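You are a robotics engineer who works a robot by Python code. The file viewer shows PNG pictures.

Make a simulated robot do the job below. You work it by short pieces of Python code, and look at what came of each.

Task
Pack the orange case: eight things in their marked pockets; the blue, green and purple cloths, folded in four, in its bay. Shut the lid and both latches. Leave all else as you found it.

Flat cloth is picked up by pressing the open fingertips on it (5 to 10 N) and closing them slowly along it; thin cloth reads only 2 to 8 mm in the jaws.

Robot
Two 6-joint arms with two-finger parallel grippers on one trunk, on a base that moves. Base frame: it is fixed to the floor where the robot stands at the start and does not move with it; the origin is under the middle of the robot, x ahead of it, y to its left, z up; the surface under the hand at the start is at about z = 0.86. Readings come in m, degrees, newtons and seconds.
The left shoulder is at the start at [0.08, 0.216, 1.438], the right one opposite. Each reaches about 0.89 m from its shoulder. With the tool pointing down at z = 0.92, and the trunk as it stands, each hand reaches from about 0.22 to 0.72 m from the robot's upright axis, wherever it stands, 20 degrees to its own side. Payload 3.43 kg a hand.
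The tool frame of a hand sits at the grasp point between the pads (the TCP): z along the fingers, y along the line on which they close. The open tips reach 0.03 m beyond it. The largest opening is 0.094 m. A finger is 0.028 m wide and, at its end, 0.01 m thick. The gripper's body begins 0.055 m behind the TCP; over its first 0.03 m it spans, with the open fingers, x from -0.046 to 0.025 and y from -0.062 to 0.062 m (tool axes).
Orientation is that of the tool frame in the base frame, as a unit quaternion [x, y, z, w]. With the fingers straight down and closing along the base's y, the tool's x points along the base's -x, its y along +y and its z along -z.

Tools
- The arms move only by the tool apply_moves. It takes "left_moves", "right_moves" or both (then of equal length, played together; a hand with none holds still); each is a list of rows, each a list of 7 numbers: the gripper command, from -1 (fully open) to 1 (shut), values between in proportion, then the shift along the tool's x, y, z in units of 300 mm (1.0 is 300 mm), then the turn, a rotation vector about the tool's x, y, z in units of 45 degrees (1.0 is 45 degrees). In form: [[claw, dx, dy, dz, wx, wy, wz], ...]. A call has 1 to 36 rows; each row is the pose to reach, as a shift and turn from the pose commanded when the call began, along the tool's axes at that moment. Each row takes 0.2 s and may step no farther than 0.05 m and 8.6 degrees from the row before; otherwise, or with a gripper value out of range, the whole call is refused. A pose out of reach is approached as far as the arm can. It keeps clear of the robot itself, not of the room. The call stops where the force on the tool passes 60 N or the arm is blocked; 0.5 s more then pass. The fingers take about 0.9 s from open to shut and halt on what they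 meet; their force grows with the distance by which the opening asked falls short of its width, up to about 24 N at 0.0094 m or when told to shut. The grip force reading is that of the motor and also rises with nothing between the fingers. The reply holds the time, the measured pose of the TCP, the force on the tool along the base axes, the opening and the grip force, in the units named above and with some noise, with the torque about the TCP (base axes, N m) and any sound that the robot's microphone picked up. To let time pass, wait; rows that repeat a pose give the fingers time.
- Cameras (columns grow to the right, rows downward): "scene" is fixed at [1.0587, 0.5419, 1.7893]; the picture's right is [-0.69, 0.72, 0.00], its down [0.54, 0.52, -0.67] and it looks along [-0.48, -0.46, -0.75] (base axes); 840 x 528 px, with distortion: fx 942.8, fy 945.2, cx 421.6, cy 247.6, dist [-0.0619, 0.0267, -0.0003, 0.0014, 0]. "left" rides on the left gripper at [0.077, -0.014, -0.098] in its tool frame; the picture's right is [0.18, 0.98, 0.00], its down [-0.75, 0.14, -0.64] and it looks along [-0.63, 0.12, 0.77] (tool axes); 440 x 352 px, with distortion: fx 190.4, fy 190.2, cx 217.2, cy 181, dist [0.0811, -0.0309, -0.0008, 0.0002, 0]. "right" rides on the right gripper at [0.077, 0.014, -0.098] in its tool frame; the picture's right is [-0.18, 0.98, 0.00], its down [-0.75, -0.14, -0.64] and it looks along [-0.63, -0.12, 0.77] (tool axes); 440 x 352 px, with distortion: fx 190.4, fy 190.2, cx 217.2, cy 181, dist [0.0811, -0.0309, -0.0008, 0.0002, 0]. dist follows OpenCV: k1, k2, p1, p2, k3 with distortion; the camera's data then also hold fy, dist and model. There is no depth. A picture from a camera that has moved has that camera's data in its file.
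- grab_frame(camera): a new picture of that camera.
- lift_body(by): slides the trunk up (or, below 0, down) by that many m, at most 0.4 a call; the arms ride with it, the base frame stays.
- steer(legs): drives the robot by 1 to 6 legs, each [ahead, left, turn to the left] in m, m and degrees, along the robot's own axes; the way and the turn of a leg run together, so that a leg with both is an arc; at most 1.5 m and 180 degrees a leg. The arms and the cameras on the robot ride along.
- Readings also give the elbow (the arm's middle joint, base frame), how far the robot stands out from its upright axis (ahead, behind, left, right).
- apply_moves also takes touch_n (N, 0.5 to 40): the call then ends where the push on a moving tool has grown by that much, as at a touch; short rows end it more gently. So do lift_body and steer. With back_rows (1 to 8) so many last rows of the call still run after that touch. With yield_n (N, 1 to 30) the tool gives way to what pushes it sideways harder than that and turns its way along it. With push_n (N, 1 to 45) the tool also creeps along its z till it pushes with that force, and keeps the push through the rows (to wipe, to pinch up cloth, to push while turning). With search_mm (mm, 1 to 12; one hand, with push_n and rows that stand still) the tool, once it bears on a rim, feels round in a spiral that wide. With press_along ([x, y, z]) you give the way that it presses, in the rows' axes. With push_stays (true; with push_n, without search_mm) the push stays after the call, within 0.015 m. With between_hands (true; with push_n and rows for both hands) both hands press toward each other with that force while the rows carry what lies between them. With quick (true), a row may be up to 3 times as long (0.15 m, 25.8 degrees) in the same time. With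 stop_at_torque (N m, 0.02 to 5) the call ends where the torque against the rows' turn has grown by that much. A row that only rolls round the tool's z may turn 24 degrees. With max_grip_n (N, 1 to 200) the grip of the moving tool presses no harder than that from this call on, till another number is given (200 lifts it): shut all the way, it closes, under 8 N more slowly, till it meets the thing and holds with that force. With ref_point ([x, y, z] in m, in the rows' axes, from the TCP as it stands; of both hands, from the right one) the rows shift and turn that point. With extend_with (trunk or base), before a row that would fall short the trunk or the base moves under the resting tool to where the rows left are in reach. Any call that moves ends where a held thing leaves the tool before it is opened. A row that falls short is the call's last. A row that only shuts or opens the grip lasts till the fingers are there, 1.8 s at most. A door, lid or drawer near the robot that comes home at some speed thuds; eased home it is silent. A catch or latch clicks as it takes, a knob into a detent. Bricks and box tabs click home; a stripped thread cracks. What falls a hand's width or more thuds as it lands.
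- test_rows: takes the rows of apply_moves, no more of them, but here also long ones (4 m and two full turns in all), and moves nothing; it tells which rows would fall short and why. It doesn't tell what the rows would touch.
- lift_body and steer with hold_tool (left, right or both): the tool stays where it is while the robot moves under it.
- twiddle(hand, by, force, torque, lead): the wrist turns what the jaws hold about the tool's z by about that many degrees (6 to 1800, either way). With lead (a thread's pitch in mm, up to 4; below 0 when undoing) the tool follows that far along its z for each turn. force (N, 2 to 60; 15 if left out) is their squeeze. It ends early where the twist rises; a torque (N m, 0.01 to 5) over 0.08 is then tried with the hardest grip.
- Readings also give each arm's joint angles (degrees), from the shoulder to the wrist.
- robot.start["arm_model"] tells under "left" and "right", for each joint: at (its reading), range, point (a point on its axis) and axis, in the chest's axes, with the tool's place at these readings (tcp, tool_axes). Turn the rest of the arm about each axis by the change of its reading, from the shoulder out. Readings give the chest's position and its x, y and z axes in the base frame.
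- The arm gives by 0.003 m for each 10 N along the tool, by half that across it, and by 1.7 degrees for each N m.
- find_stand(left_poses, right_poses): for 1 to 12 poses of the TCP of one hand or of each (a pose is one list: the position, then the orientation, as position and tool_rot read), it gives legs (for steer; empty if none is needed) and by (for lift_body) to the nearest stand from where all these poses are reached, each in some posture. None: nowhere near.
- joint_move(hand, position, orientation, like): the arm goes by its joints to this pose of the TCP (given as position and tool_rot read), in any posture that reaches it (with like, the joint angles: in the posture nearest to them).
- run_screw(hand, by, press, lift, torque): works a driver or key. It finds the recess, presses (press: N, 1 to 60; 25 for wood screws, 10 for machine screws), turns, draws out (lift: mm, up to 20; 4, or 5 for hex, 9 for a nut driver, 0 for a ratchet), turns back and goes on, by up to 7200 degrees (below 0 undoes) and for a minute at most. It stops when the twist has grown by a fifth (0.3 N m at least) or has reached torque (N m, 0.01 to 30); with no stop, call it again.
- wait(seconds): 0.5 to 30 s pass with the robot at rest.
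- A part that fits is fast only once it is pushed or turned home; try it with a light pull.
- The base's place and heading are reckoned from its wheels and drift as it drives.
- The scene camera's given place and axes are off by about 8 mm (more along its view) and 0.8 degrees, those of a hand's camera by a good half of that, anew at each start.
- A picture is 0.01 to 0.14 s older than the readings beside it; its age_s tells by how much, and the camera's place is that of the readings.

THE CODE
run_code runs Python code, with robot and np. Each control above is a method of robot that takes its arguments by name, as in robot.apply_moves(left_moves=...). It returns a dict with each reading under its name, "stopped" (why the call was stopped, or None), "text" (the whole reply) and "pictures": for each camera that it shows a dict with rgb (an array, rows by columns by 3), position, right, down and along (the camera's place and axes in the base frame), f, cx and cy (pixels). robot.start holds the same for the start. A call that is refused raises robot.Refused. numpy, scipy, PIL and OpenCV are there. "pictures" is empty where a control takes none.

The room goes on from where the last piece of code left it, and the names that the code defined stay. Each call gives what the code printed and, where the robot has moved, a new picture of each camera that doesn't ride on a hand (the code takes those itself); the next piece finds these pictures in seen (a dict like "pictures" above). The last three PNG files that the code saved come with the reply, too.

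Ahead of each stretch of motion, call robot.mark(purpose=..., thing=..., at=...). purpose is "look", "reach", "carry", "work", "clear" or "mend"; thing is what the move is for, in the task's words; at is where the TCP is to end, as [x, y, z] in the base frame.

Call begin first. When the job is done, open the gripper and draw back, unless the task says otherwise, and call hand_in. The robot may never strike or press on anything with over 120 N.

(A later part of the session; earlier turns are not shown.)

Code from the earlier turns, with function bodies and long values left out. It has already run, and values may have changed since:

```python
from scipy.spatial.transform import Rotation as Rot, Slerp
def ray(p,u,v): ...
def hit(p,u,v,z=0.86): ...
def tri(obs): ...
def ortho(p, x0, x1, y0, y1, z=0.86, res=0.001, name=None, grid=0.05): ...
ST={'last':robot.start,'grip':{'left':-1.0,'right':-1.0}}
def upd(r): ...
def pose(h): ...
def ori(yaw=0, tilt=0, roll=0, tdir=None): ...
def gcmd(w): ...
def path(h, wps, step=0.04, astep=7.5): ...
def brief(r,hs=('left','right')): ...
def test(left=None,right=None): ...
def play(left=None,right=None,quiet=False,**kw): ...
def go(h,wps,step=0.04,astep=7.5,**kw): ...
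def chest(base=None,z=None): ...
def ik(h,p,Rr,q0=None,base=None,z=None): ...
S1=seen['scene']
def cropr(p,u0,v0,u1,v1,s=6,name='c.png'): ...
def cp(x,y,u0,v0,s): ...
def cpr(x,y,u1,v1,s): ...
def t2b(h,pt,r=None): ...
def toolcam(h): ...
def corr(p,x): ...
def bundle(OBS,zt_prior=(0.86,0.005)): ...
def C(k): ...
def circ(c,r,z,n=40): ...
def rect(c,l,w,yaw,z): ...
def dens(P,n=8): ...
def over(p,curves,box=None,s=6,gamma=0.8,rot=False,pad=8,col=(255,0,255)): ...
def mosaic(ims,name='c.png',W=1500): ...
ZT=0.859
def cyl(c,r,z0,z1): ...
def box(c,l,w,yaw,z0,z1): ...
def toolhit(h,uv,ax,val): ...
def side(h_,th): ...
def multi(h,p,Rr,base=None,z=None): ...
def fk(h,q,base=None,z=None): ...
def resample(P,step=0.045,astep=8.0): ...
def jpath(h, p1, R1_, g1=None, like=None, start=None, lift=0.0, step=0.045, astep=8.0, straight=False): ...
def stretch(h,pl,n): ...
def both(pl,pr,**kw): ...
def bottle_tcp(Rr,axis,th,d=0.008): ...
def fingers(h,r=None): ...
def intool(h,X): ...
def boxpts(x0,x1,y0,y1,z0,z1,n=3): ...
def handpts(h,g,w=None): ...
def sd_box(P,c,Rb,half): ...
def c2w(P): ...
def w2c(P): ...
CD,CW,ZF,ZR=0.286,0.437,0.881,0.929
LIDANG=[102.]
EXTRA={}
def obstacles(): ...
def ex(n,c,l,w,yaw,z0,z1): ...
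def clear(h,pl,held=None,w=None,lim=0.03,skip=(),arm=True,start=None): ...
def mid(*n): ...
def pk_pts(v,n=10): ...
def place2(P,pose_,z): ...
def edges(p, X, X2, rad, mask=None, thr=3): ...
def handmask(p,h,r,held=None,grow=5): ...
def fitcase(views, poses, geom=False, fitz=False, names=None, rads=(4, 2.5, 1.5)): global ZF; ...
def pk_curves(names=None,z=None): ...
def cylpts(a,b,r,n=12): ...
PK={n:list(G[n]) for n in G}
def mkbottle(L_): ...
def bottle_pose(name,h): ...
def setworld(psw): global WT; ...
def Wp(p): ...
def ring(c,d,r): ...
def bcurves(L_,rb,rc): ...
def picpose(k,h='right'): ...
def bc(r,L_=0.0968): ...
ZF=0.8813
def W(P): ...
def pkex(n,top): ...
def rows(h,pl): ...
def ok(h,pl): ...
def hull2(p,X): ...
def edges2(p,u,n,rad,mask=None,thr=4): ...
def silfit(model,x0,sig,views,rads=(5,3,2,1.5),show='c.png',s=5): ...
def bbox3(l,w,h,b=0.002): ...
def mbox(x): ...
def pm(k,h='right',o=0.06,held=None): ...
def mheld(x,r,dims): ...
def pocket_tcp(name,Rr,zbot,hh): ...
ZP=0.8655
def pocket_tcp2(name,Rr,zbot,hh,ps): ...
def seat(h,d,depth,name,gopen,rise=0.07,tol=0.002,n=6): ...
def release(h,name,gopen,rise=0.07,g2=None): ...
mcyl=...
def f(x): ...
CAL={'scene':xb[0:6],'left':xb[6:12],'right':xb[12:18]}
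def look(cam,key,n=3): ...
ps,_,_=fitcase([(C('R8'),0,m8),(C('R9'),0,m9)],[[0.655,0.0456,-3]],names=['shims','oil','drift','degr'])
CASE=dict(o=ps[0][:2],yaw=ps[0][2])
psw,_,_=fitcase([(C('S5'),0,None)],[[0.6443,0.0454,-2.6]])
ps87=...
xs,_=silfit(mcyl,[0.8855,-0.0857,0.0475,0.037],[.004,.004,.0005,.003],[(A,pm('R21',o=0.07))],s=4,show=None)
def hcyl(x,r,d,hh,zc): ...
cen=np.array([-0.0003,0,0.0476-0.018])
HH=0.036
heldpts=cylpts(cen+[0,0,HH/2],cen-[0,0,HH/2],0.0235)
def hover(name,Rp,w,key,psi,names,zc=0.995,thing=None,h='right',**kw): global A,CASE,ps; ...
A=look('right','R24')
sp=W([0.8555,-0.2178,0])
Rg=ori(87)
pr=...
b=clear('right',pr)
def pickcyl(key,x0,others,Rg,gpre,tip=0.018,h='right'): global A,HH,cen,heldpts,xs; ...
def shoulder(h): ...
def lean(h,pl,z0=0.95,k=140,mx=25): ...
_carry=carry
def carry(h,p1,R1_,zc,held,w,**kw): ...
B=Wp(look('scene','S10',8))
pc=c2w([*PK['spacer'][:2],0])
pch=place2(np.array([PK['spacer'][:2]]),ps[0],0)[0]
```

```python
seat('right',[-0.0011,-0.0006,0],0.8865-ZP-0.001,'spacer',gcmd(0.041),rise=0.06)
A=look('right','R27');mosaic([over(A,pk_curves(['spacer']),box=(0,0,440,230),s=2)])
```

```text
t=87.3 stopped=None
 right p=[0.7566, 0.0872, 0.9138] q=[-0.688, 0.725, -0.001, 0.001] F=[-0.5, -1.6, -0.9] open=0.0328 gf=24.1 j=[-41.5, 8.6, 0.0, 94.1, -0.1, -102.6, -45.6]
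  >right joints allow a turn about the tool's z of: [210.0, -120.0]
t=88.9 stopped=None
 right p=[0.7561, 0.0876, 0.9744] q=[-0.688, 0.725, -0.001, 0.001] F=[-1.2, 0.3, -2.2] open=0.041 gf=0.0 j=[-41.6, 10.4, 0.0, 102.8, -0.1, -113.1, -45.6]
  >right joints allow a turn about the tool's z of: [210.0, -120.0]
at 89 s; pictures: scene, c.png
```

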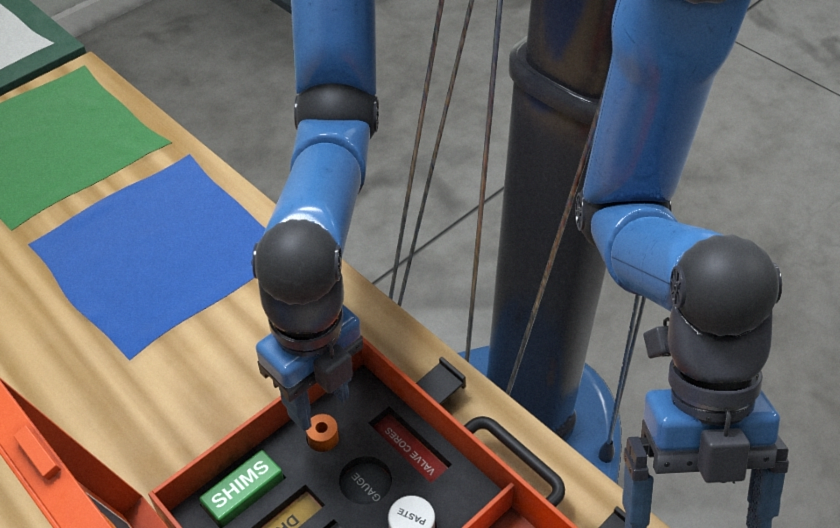

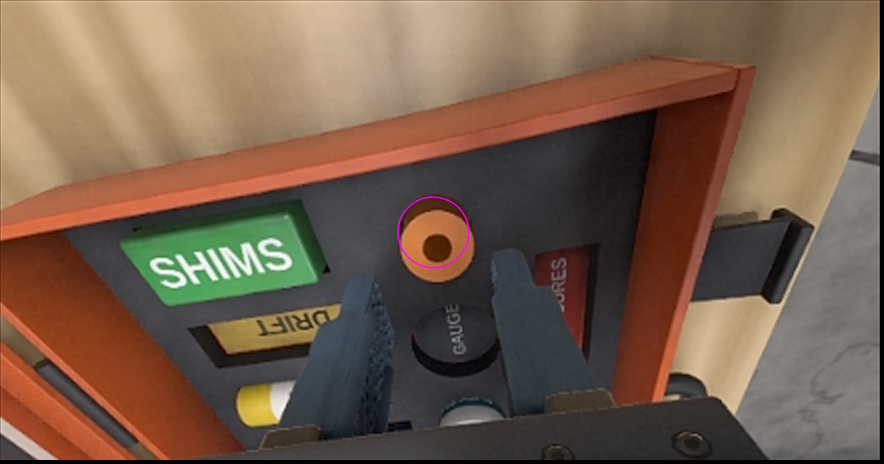

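```python
pkex('spacer',0.902)
ga=W([1.042,-0.248,0]); Rg=ori(87)
print(ik('right',[ga[0],ga[1],0.905],Rg))
pr=path('right',[([0.80,0.0,0.978],Rg,None),([0.95,-0.16,0.985],Rg,gcmd(0.075)),([ga[0],ga[1],0.975],Rg,None)],step=0.047)
b=clear('right',pr)
if ok('right',pr) and min([d for d,i in b.values()]+[1])>0.01:
    robot.mark(purpose='reach',thing='gauge',at=[float(ga[0]),float(ga[1]),0.906])
    play(right=pr)
    A=look('right','R28'); cropr(A,0,0,440,352,3,'c.png')
    test(right=path('right',[([ga[0],ga[1],0.905],Rg)]))
```

```text
(array([  6.3268,  55.5644,   0.    ,  12.4982,  -0.0012, -67.463 ,
       -93.4557]), 0.003205032729906625)
clearance mm: fing-rightw 16@0 | rows 11
t=91.6 stopped=None
 right p=[1.0509, -0.2516, 0.9769] q=[-0.689, 0.725, -0.001, -0.002] F=[-1.0, -0.1, -1.7] open=0.0749 gf=0.0 j=[6.3, 46.3, 0.0, 44.5, -0.2, -90.8, -93.5]
  >right joints allow a turn about the tool's z of: [260.0, -80.0]
right hand would fall short: row 2 (row 2: the arm is stretched; short by 0.011 m and 0.0 degrees; the last pose is in reach with the trunk moved by -0.15 m; with extend_with the robot looks for a place from which the rows are in reach)
at 92 s; pictures: scene, c.png
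```

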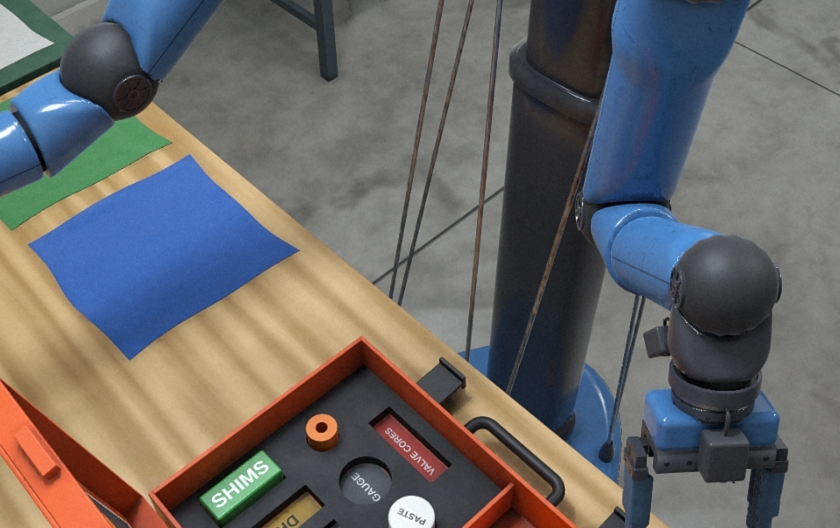

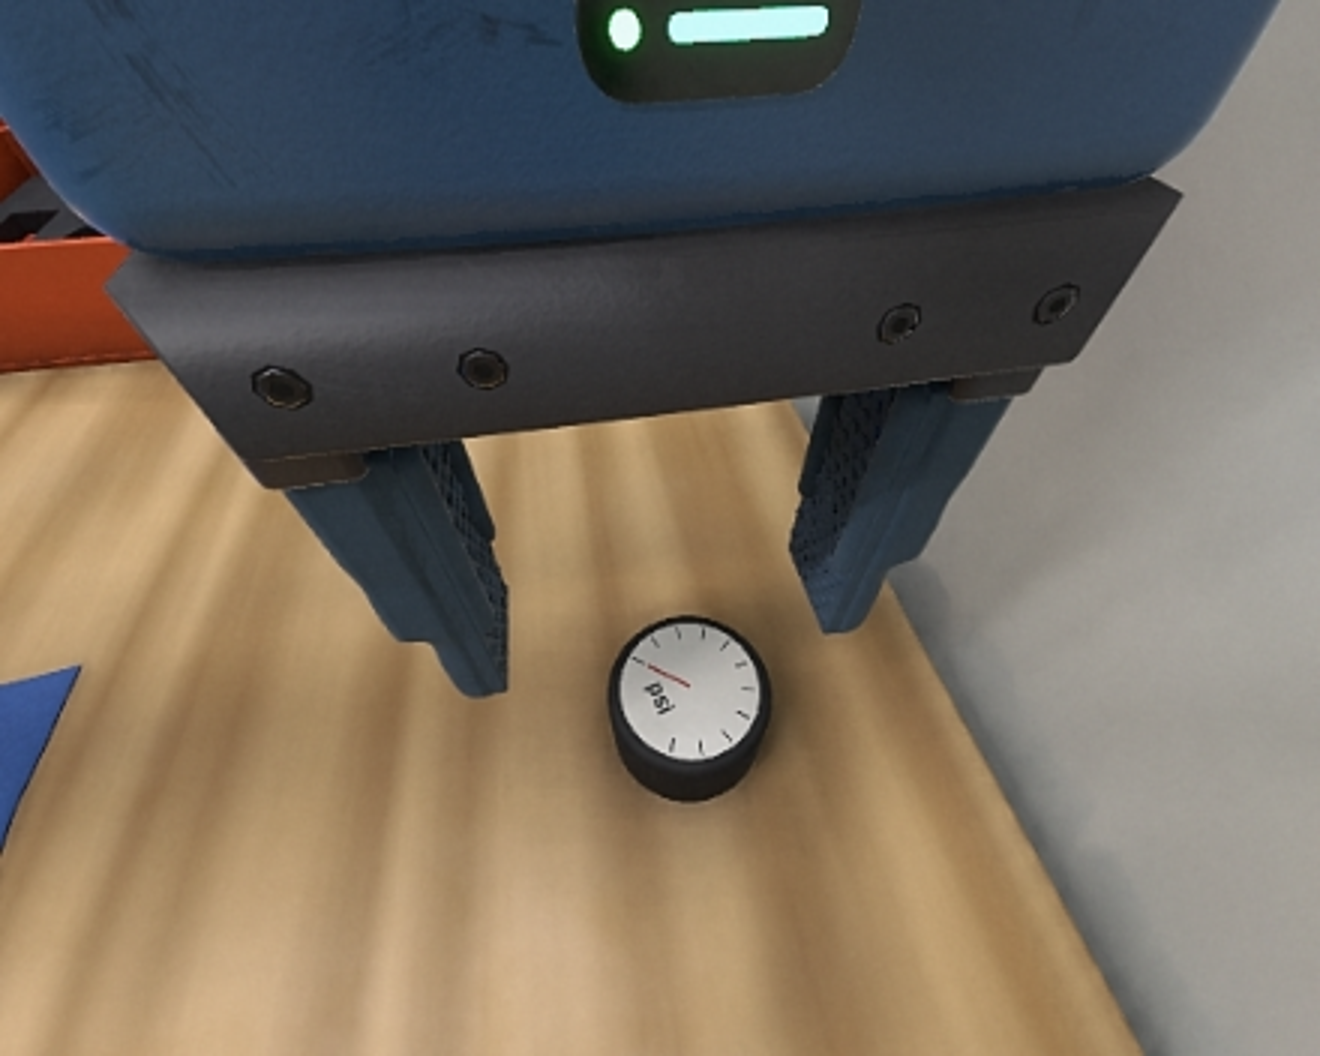

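```python
xs,_=silfit(mcyl,[ga[0],ga[1],0.054,0.032],[.004,.004,.001,.004],[(A,pm('R28',o=0.075)),(C('R12'),None)],s=4)
print('table far edge',[hit(A,*cpr(*xy,440,352,3),ZT) for xy in ((790,404),(930,660),(1135,1045))])
print('bar',[toolhit('right',cpr(*xy,440,352,3),0,0.025) for xy in ((262,487),(108,288),(1072,362),(1182,194))])
print('housing',[toolhit('right',cpr(*xy,440,352,3),0,0.03) for xy in ((0,140),(1280,0))])
for dz in (0.03,0.04,0.05): print(dz,ik('right',[xs[0],xs[1],0.906],Rg,z=1.438-dz))
o=ortho(A,0.95,1.25,-0.45,-0.05,res=0.0005,name='o.png')
```

```text
sil [ 1.0539 -0.2536  0.0536  0.0347] median px 0.34
table far edge [array([ 1.1647, -0.0874,  0.859 ]), array([ 1.16  , -0.2491,  0.859 ]), array([ 1.1548, -0.3607,  0.859 ])]
bar [array([ 0.025 ,  0.0461, -0.0531]), array([ 0.025 ,  0.0455, -0.0749]), array([ 0.025 , -0.0452, -0.0565]), array([ 0.025 , -0.0451, -0.0749])]
housing [array([ 0.03  ,  0.0418, -0.0862]), array([ 0.03  , -0.0373, -0.0899])]
0.03 (array([  6.5466,  50.7746,   0.    ,  28.2093,  -0.0031, -79.0136,
       -93.6795]), 7.453963925349632e-13)
0.04 (array([  6.5467,  49.3724,   0.    ,  32.8534,  -0.003 , -82.2556,
       -93.6793]), 1.350401620054895e-10)
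0.05 (array([  6.5468,  48.4333,   0.    ,  36.5291,  -0.0029, -84.9923,
       -93.6792]), 4.134765473490261e-14)
at 92 s; pictures: c.png, o.png
```

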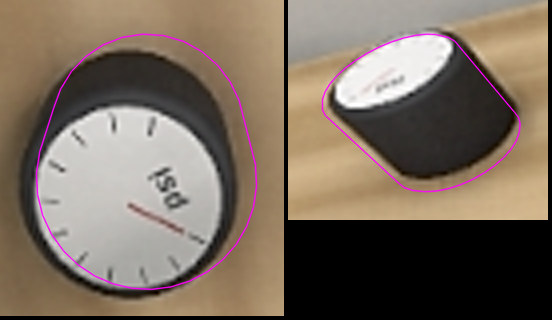

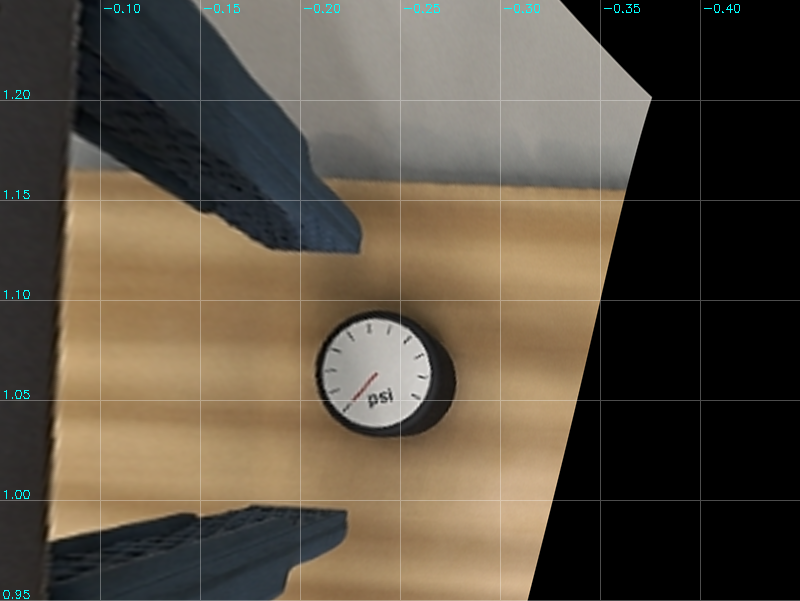

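```python
xs,i0=silfit(mcyl,[1.0595,-0.251,0.0536,0.031],[.004,.004,.001,.004],[(A,pm('R28',o=0.075)),(C('R12'),None)],s=4,show=None)
x_g=xs.copy()
r=upd(robot.lift_body(by=-0.035)); print(r['chest position'],r['right_position'],r['stopped'])
pickcyl('R29',x_g,[(C('R28'),pm('R28',o=0.075)),(C('R12'),None)],Rg,0.07,tip=0.0172)
```

```text
sil [ 1.0594 -0.2511  0.0541  0.0323] median px 0.34
[0.3701, 0.0328, 1.4035] [1.0511, -0.2507, 0.941] None
sil [ 1.0594 -0.2511  0.0544  0.032 ] median px 0.21
t=94.8 stopped=None
 right p=[1.0593, -0.2509, 0.9065] q=[-0.688, 0.725, -0.001, 0.002] F=[-2.9, -1.7, 0.8] open=0.0515 gf=23.8 j=[6.3, 52.1, 0.0, 26.7, 0.1, -78.6, -93.5]
  >right joints allow a turn about the tool's z of: [260.0, -80.0]
[-0.0006 -0.0009  0.0314]
sil [-0.0005 -0.0001  0.0532  0.0327] median px 0.22
at 95 s; pictures: scene, c.png
```

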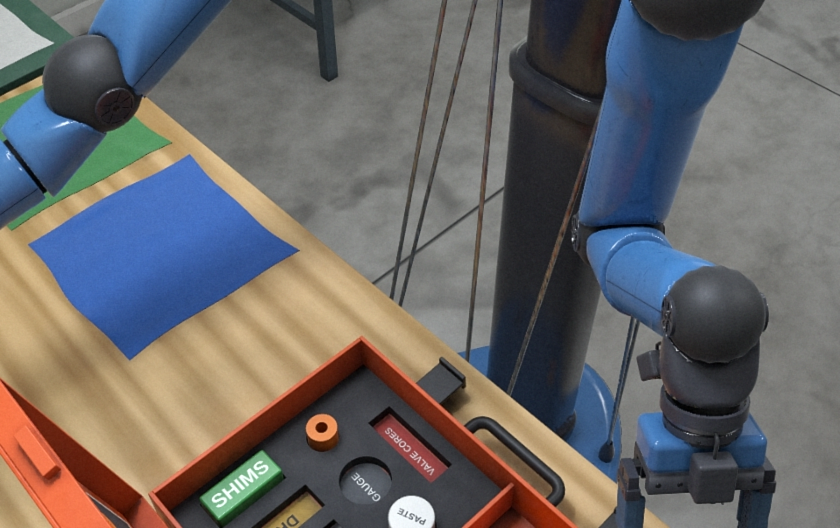

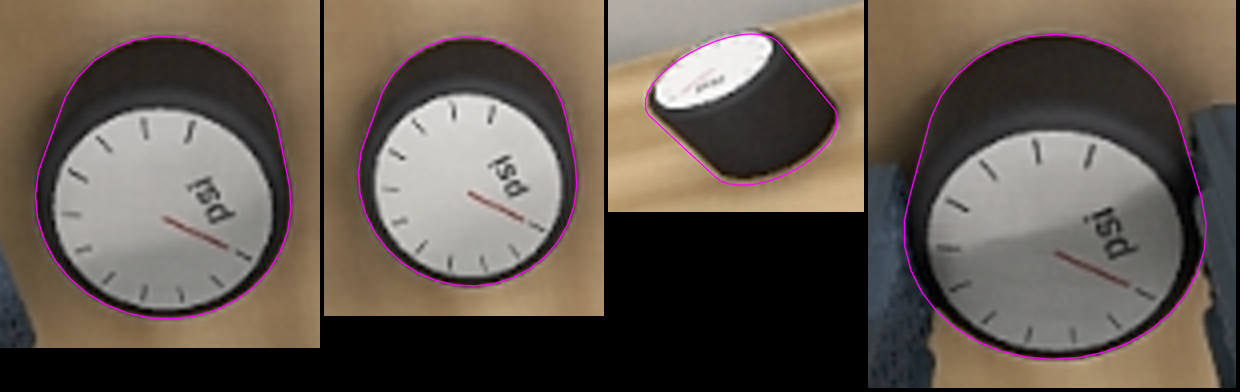

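```python
EXTRA.pop('gauge',None)
lean.__defaults__=(0.942,190,25)
d=hover('gauge',ori(87),0.052,'R30',ps87[0],['gauge','valve','drift'],via=[np.array([1.0,-0.2,0.975]),np.array([0.86,-0.03,0.995]),np.array([0.775,0.13,0.995])])
```

```text
clearance mm: held-foam 6@16, held-rightw 15@11, fing-degr_in 23@16, fing-foam 23@16, held-paste_in 23@16, body-wall 24@0, held-spacer_in 28@16 | rows 17
t=98.6 stopped=None
 right p=[0.7628, 0.1595, 0.9348] q=[-0.686, 0.728, 0.001, 0.001] F=[-0.5, -1.4, 0.1] open=0.0515 gf=23.8 j=[-47.7, 18.6, 0.0, 90.4, 0.1, -108.8, -39.0]
  >right joints allow a turn about the tool's z of: [210.0, -130.0]
fit: n 70 median px 0.31 poses [[ 0.6536  0.0452 -2.9889]] z 0.8813
offset to pocket [-0.0015 -0.0009 -0.8874]
at 99 s; pictures: scene, c.png
```

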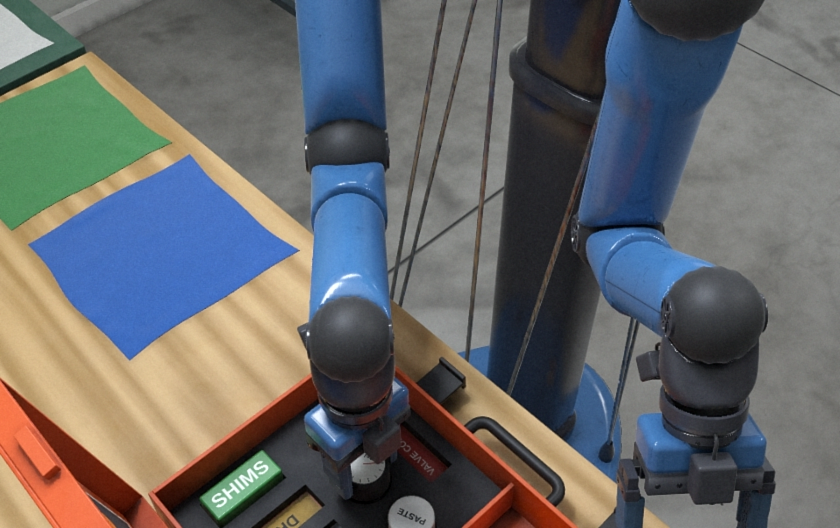

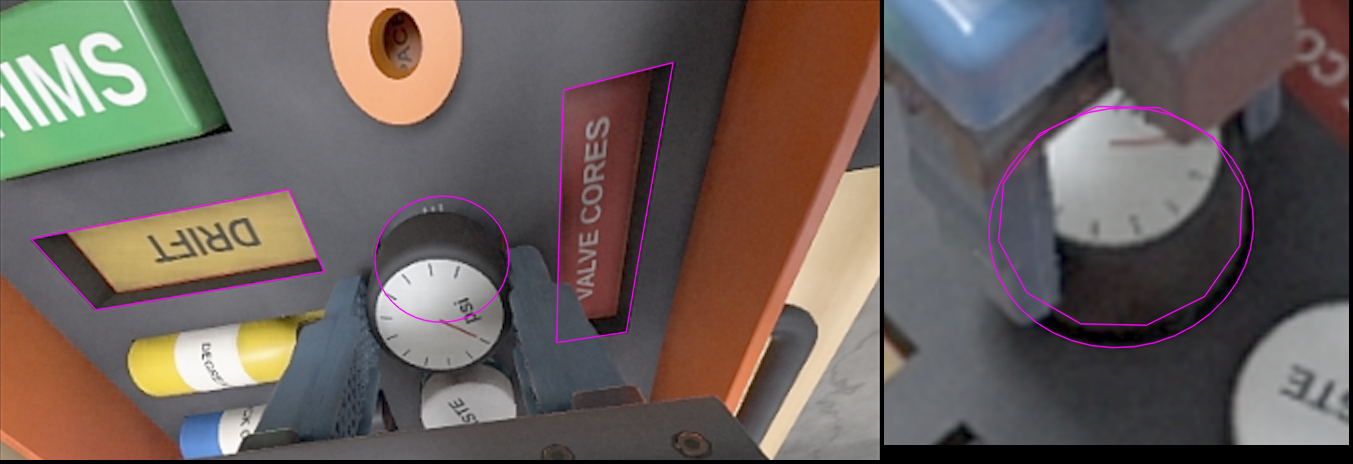

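```python
seat('right',[-0.0014,-0.0012,0],0.8874-ZP-0.001,'gauge',gcmd(0.061),rise=0.04)
A=look('right','R31');mosaic([over(A,pk_curves(['gauge']),box=(0,0,440,230),s=2)])
print('front wall foot',[w2c(hit(C('R30'),*cp(*xy,0,0,2),ZF)) for xy in ((743,20),(700,200),(655,380))])
```

```text
t=100.2 stopped=None
 right p=[0.7613, 0.1581, 0.9144] q=[-0.686, 0.728, 0.001, 0.003] F=[0.8, -1.2, -1.3] open=0.0515 gf=24.0 j=[-47.7, 17.6, 0.0, 88.1, 0.1, -105.4, -39.1]
  >right joints allow a turn about the tool's z of: [210.0, -130.0]
t=101.5 stopped=None
 right p=[0.7613, 0.158, 0.9548] q=[-0.686, 0.728, 0.001, 0.003] F=[-0.2, 0.7, -2.8] open=0.0612 gf=0.0 j=[-47.6, 19.0, 0.0, 93.4, 0.1, -112.1, -39.1]
  >right joints allow a turn about the tool's z of: [210.0, -130.0]
front wall foot [array([0.001 , 0.0611, 0.8813]), array([0.0003, 0.1118, 0.8813]), array([0.0001, 0.2051, 0.8813])]
at 101 s; pictures: scene, c.png
```

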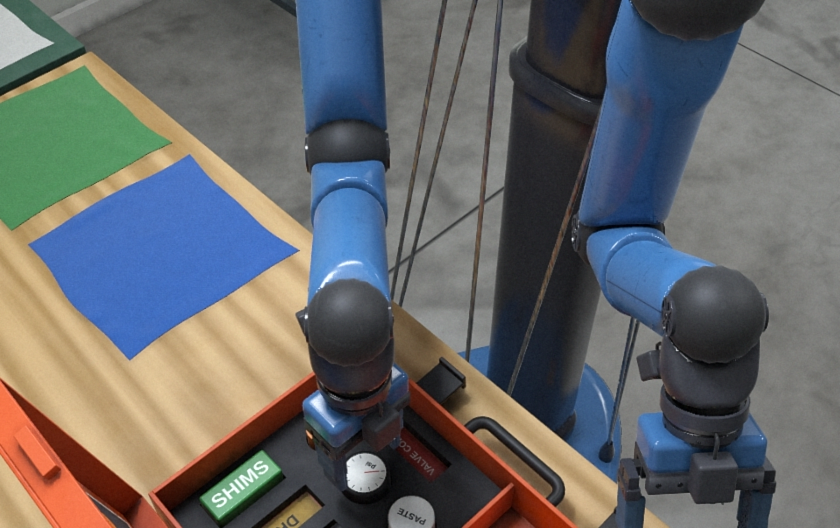

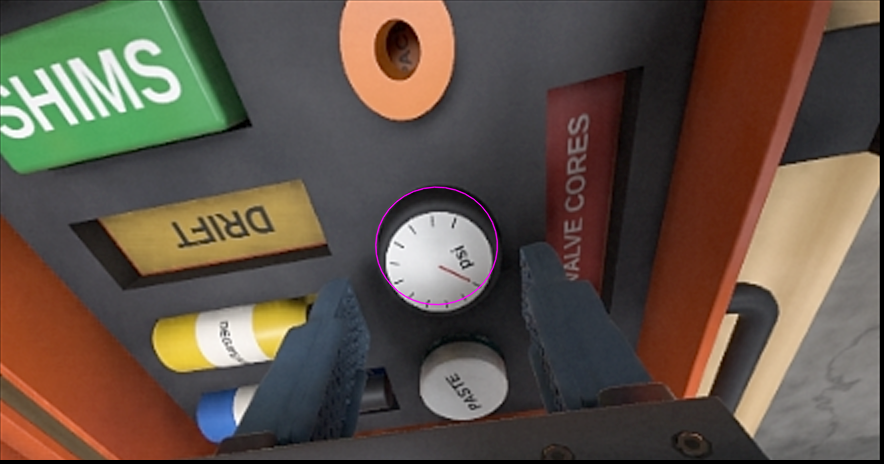

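```python
pkex('gauge',0.898)
Sa=C('S2'); Sb=C('S10'); S1c=corr(S1,CAL['scene'])
b_rep=np.array([0.3691,0.0327,0]); b_true=WT[0].inv().apply(b_rep-WT[1]); yaw_true=-0.4-WT[0].as_euler('xyz',degrees=True)[2]; print(b_true,yaw_true)
def plane(p,a,b,off=np.zeros(3)):
    n=np.cross(ray(p,*a),ray(p,*b)); n/=np.linalg.norm(n); return n,n@(p['position']-off)
c1={'A1':((484,312),(572,0)),'A2':((486,312),(587,0)),'B1':((567,420),(598,215)),'B2':((570,420),(655,207))}
c2={'a':((397,280),(433,0)),'b':((403,300),(472,0)),'c':((470,358),(498,0)),'d':((510,393),(598,110))}
for k1,k2 in (('A1','a'),('A2','b'),('B1','c'),('B2','d')):
    n1,d1=plane(S1c,*c1[k1]);n2,d2=plane(Sb,*c2[k2],off=b_true)
    print(k1,[np.linalg.solve([n1,n2,[0,0,1]],[d1,d2,z]) for z in (0.3,0.82,1.3)])
vc=W([1.097,0.046,0]);print(vc)
for bx in (0.3691,0.41,0.44):
  for t in (15,30):
    for tx in (0,8):
      Rg=Rot.from_euler('y',-tx,degrees=True)*ori(87.5,t); p=np.array([vc[0],0.02,0.876])-Rg.apply([0,0,0.022])
      zz=[z for z in np.arange(1.44,1.1,-0.02) if ik('right',p,Rg,base=(bx,0.033,-0.4),z=z)[0][3]>28]
      print(bx,t,tx,round(zz[0],2) if zz else None)
```

```text
[0.3586 0.0305 0.    ] 0.012338808735031848
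A1 [array([ 0.0324, -0.2317,  0.3   ]), array([ 0.0451, -0.1529,  0.82  ]), array([ 0.0567, -0.0801,  1.3   ])]
A2 [array([ 0.0787, -0.1996,  0.3   ]), array([-0.0094, -0.161 ,  0.82  ]), array([-0.0907, -0.1254,  1.3   ])]
B1 [array([0.1385, 0.0535, 0.3   ]), array([ 0.0036, -0.0476,  0.82  ]), array([-0.1209, -0.1409,  1.3   ])]
B2 [array([0.1362, 0.0767, 0.3   ]), array([0.0669, 0.0992, 0.82  ]), array([0.003 , 0.1201, 1.3   ])]
[1.1076 0.0429 0.    ]
0.3691 15 0 1.16
0.3691 15 8 1.3
0.3691 30 0 1.2
0.3691 30 8 1.3
0.41 15 0 1.32
0.41 15 8 1.4
0.41 30 0 1.34
0.41 30 8 1.38
0.44 15 0 1.4
0.44 15 8 1.44
0.44 30 0 1.4
0.44 30 8 1.44
at 101 s; pictures: none, as the robot has not moved
```

```python
L1w=Wp(C('L1'))
X,e=tri([(L1w,*cp(1015,415,0,0,3)),(C('L2'),*cp(449,337,0,0,2))]);print('chest top corner',X,e)
X2,e=tri([(L1w,*cp(908,335,0,0,3)),(C('L2'),*cp(384,236,0,0,2))]);print('handle end',X2,e)
print(clear('left',path('left',[(pose('left')[0]+[0.065,0,0],None)]),arm=False))
print(t2b('left',np.vstack(list(handpts('left',-1).values()))).max(0))
```

```text
chest top corner [0.7605 0.6127 0.9733] [0.00036880515384136276, 0.00036880515384137165]
handle end [0.784  0.5414 0.908 ] [0.0001373012610854759, 0.0001373012610854212]
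clearance mm: all > 30 | rows 2
{}
[0.716  0.5197 1.2795]
at 101 s; pictures: none, as the robot has not moved
```

```python
_obs=obstacles
def obstacles():
    O=_obs(); Rz=Rot.from_euler('z',CASE['yaw'],degrees=True)
    O['chest']=(np.array([0.96,0.98,0.49]),Rot.identity(),np.array([.23,.37,.485])); O['chandle']=(np.array([0.96,0.57,0.908]),Rot.identity(),np.array([.19,.04,.012]))
    O['wall']=(c2w([0.522+0.1,0,1]),Rz,np.array([.1,3,1]))
    O['front']=(c2w([0.001,CW/2,(ZT+ZR)/2]),Rz,np.array([.0025,CW/2,(ZR-ZT)/2])); O['divider']=(c2w([CD/2,.242,(ZT+.914)/2]),Rz,np.array([CD/2,.0025,(.914-ZT)/2]))
    return O
print('table edge in case frame',w2c([1.1647,-0.0874,0]))
robot.mark(purpose='reach',thing='valve cores',at=[1.108,0.012,0.895])
r=upd(robot.steer(legs=[[0.065,0,0]])); brief(r); print(r['robot x, y, heading'])
A=look('right','R32'); B=look('scene','S11')
ps,_,_=fitcase([(A,0,pm('R32',o=0.061))],[ps87[0]+[0.002,0,0]],names=['drift','valve'],rads=(8,5,3,2))
old=CASE; CASE=dict(o=ps[0][:2],yaw=ps[0][2]); i1=over(A,pk_curves(['drift','valve']),box=(0,0,440,230),s=2); CASE=old
mosaic([i1,over(Wp(B),fingers('right'),s=5,pad=20)])
```

```text
table edge in case frame [ 0.5161 -0.1061  0.    ]
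t=102.8 stopped=None
 left p=[0.7206, 0.4611, 1.0468] q=[-0.381, 0.897, 0.089, 0.205] F=[-1.0, 0.0, -1.2] open=0.094 gf=0.1 j=[45.7, -13.7, 0.0, 146.4, -0.5, -107.1, 0.2]
 right p=[0.8245, 0.1572, 0.9556] q=[-0.686, 0.728, 0.001, 0.003] F=[-0.4, -0.3, -1.6] open=0.0612 gf=0.2 j=[-47.6, 19.0, 0.0, 93.3, 0.1, -112.1, -39.1]
[0.4378, 0.0337, -0.3]
fit: n 77 median px 0.15 poses [[ 0.655   0.0446 -3.0743]] z 0.8813
at 103 s; pictures: scene, c.png
```

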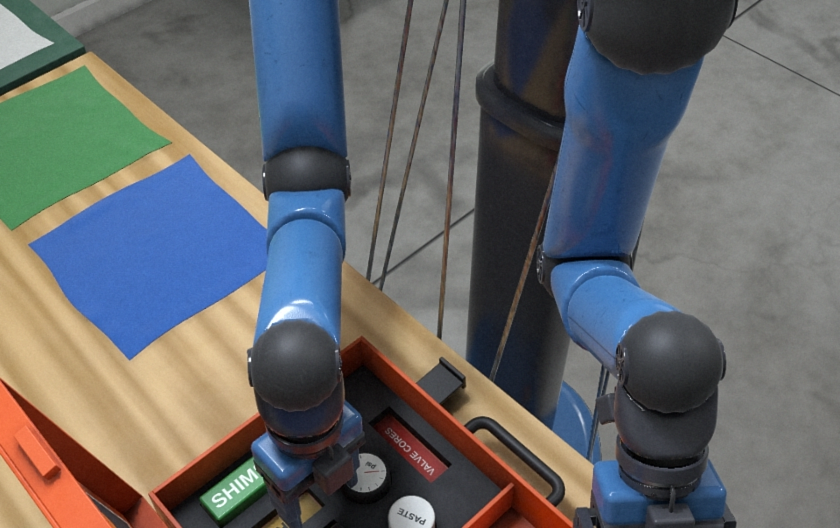

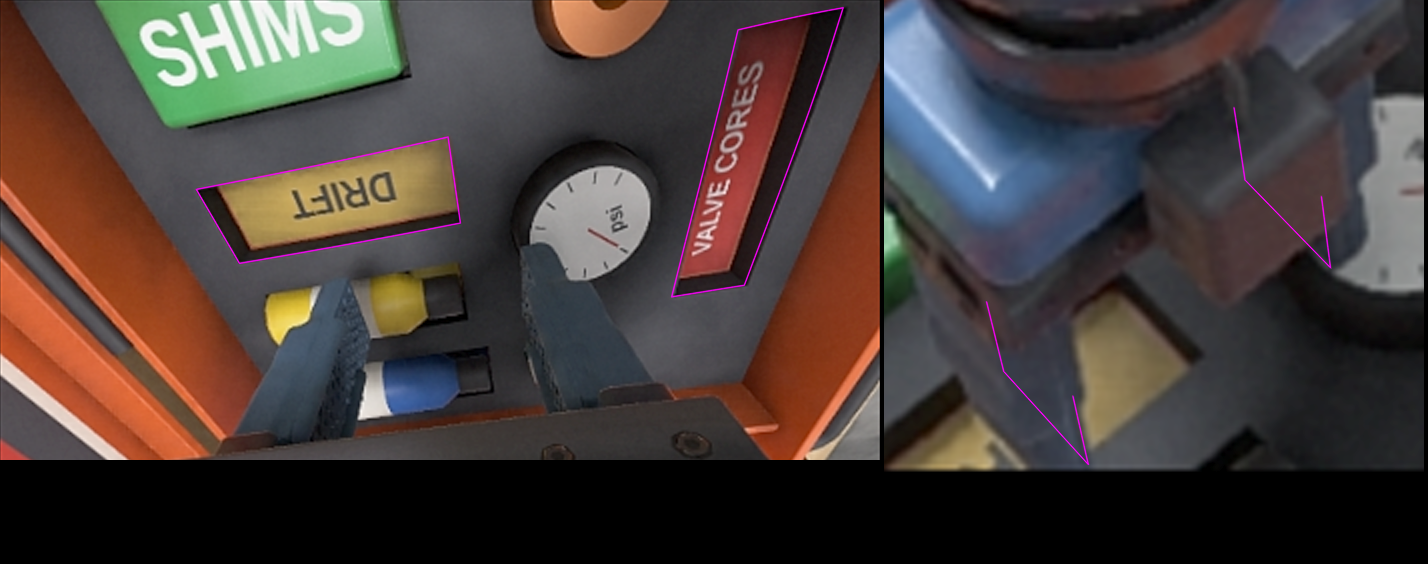

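```python
WT_stand2=WT
dps=ps[0]-np.array([0.6535,0.0451,-3.0]); ps87=ps.copy(); CASE=dict(o=CASE['o']+dps[:2],yaw=-3.04); setworld(psw[0])
for n in list(EXTRA): c,Rb,hf=EXTRA[n]; EXTRA[n]=(c+[*dps[:2],0],Rb,hf)
LID=dict(hx=CD+0.004,hz=ZR+0.001,T=0.034,L0=0.004)
def lidpt(u,y,w,ang):
    # u: along the lid from the hinge, w: from the rim plane toward the outer face; case frame
    a=np.radians(ang); return np.array([LID['hx']-u*np.cos(a)+w*np.sin(a),y,LID['hz']+u*np.sin(a)+w*np.cos(a)])
def lidcurves(ang):
    u0,u1,T=LID['L0'],LID['L0']+CD,LID['T']
    f=lambda w:np.array([lidpt(u,y,w,ang) for u,y in ((u0,0),(u1,0),(u1,CW),(u0,CW),(u0,0))])
    return [c2w(f(0)),c2w(f(T))]+[c2w([f(0)[i],f(T)[i]]) for i in range(4)]
def rimcurves(): return [c2w([[0,0,z],[CD,0,z],[CD,CW,z],[0,CW,z],[0,0,z]]) for z in (ZR,ZT)]
keep=CASE; CASE=dict(o=np.array([0.6459,0.0386]),yaw=-1.92)
ims=[over(C('S2'),lidcurves(102)+rimcurves(),box=(0,360,200,528),s=3),over(C('R4'),lidcurves(102)+rimcurves()[:1],box=(330,20,440,240),s=3,rot=True),over(C('L1'),lidcurves(102)+rimcurves()[:1],box=(40,80,260,250),s=3,rot=True)]
CASE=keep
ims.append(over(C('R20'),lidcurves(102)[2:3]+[c2w([lidpt(u,0,w,102) for u,w in ((0.1,0),(0.004,0),(0.004,0.034),(0.1,0.034))])],box=(0,60,180,230),s=3))
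mosaic(ims,W=1600)
```

```text
at 103 s; pictures: c.png
```

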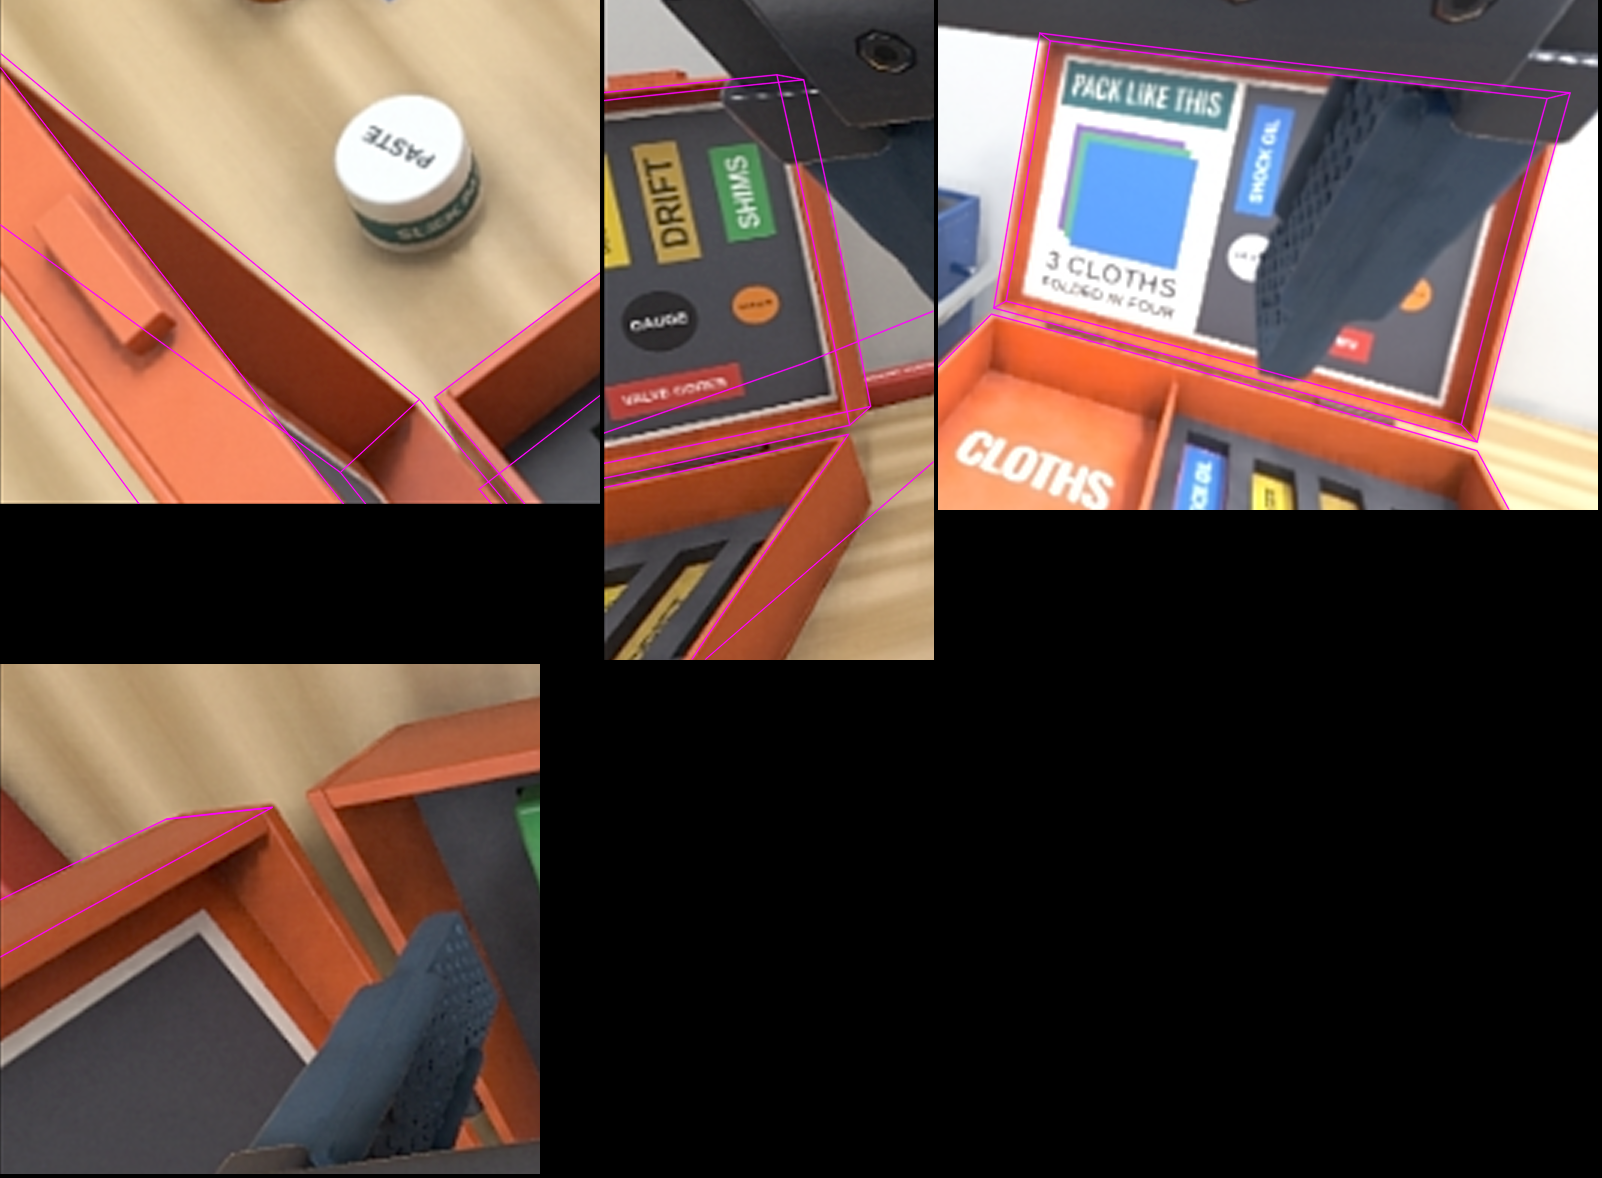

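```python
LIDANG[0]=103.; LID['T']=0.030
vc=W([1.097,0.046,0]); Rg=ori(87,22)
def tip_tcp(Rr,xy,zlow):
    low=min(Rr.apply([s*0.014,0,0.03])[2] for s in (1,-1)); z=zlow-low; c=Rr.apply([0,0,0.025]); return np.array([xy[0]-c[0],xy[1]-c[1],z])
pg=tip_tcp(Rg,(vc[0],0.028),ZT+0.0150); ph=pg-Rg.apply([0,0,0.05])+[-0.004,-0.03,0]; print(pg,ph,ik('right',pg,Rg))
pr=path('right',[([0.83,0.10,0.978],ori(87,8,tdir=45),None),([0.88,-0.04,0.98],ori(87,14,tdir=45),gcmd(0.055)),([1.0,-0.085,0.975],ori(87,20,tdir=75),None),([1.08,-0.06,0.962],Rg,gcmd(0.05)),(ph,Rg,None)],step=0.047)
b=clear('right',pr); clear('right',pr+[(pg,Rg,gcmd(0.05))],skip=('valve','table'))
if ok('right',pr) and ok('right',pr+[(pg,Rg,gcmd(0.05))]) and min([d for d,i in b.values()]+[1])>0.008:
    play(right=pr)
    A=look('right','R33'); cropr(A,0,0,440,260,3,'c.png')
```

```text
[1.1086 0.0186 0.9071] [ 1.1036 -0.0301  0.9534] (array([-12.1295,  51.2924,   0.    ,  25.0883,  22.3989, -71.962 ,
       -81.2005]), 9.176377805865923e-09)
clearance mm: body-wall 7@11, fing-rightw 14@3, fore-wall 16@11, wrist-wall 21@11 | rows 12
clearance mm: body-wall 5@12, fore-wall 14@12, fing-rightw 14@3, wrist-wall 19@12, fing-wall 29@12 | rows 13
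at 103 s; pictures: scene
```

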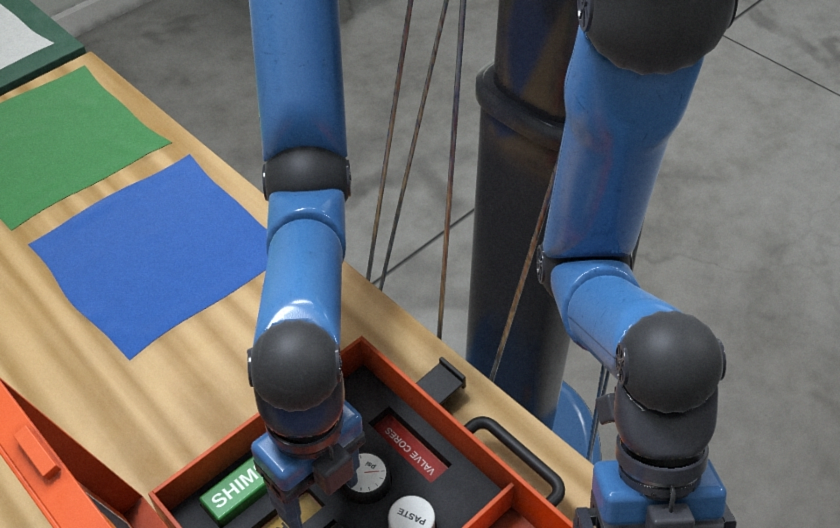

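```python
play(right=pr,touch_n=None) if False else play(right=pr)
A=look('right','R33'); cropr(A,0,0,440,260,3,'c.png')
```

```text
t=106.2 stopped=None
 right p=[1.1073, -0.029, 0.951] q=[-0.676, 0.713, 0.131, 0.136] F=[1.0, -2.9, -1.2] open=0.0503 gf=0.1 j=[-7.8, 43.0, 0.0, 49.7, 21.4, -88.7, -79.1]
  >right joints allow a turn about the tool's z of: [250.0, -90.0]
at 106 s; pictures: scene, c.png
```

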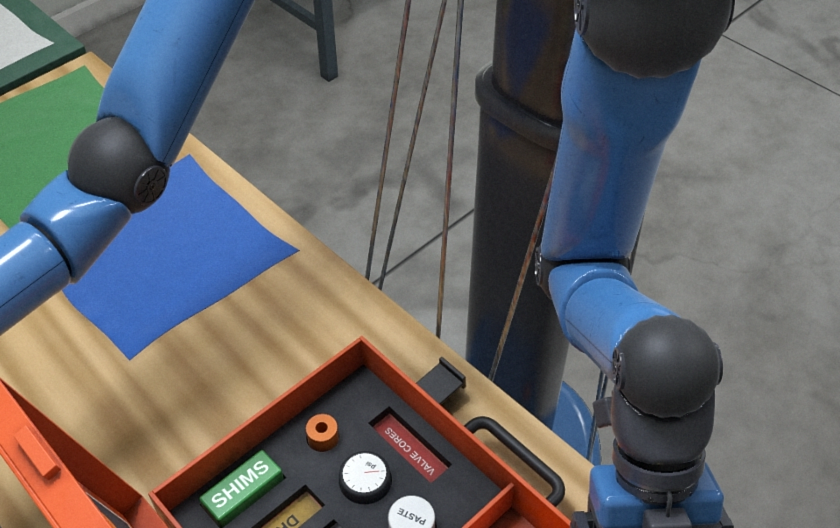

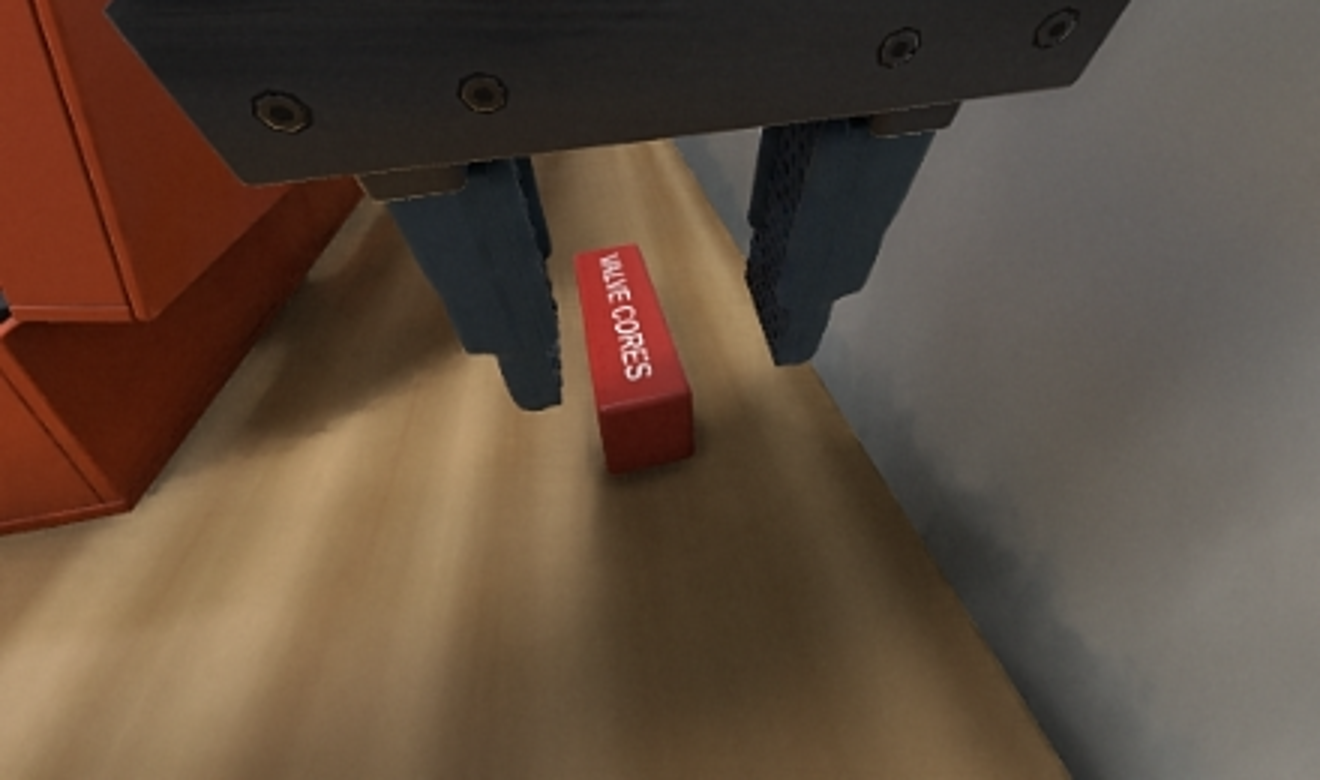

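```python
r=ST['last'];print(r['chest position'],r['chest axes'],r['robot x, y, heading'],r['left_position'],pose('right')[0])
xs,_=silfit(mbox,[1.109,0.0425,87,0.099,0.029,0.028],[.006,.005,3,.0007,.0007,.003],[(A,pm('R33',o=0.05))],s=5,rads=(7,5,3,2,1.5))
```

```text
[0.4366, 0.0327, 1.4035] [[1.0, -0.003, -0.0004], [0.003, 1.0, -0.0003], [0.0004, 0.0003, 1.0]] [0.4332, 0.0331, -0.3] [0.7243, 0.4613, 1.0458] [ 1.1064 -0.0297  0.9511]
sil [ 1.1028  0.0452 89.5427  0.099   0.0296  0.0295] median px 0.12
at 106 s; pictures: c.png
```

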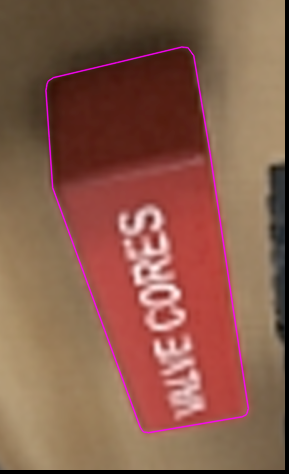

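```python
Rg=ori(xs[2],20); pg=tip_tcp(Rg,(xs[0],0.043),ZT+0.0165)
pr=path('right',[(pg+[0,-0.012,0.022],Rg,gcmd(0.046)),(pg,Rg,None,2)],step=0.03)
b=clear('right',pr,skip=('valve','table'))
if ok('right',pr):
    play(right=pr,quiet=True); r=go('right',[(None,None,1.0)])
    A=look('right','R34'); rr=picpose('R34'); dims=xs[3:6].copy()
    xs2,_=silfit(lambda x:mbox([*x,*dims]),xs[:3],[.002,.002,1.5],[(A,pm('R34',o=0.031))],s=4)
    p_,R_=pose('right'); cen=intool('right',[*xs2[:2],ZT+dims[2]/2]); Rbox=R_.inv()*Rot.from_euler('z',xs2[2],degrees=True); print(cen,Rbox.as_matrix())
```

```text
clearance mm: body-wall 5@0, fore-wall 15@0, wrist-wall 19@0, fore-lid 23@3 | rows 4
t=109.7 stopped=None
 right p=[1.1029, 0.035, 0.9098] q=[-0.695, 0.698, 0.124, 0.123] F=[0.6, -1.0, -2.5] open=0.0293 gf=24.2 j=[-14.3, 49.7, 0.0, 29.7, 20.2, -75.2, -80.1]
  >right joints allow a turn about the tool's z of: [250.0, -90.0]
sil [ 1.102   0.0454 90.3322] median px 0.22
[ 0.0021 -0.0003  0.0377] [[-0.9384  0.01   -0.3455]
 [ 0.0101  0.9999  0.0016]
 [ 0.3455 -0.002  -0.9384]]
at 110 s; pictures: scene, c.png
```

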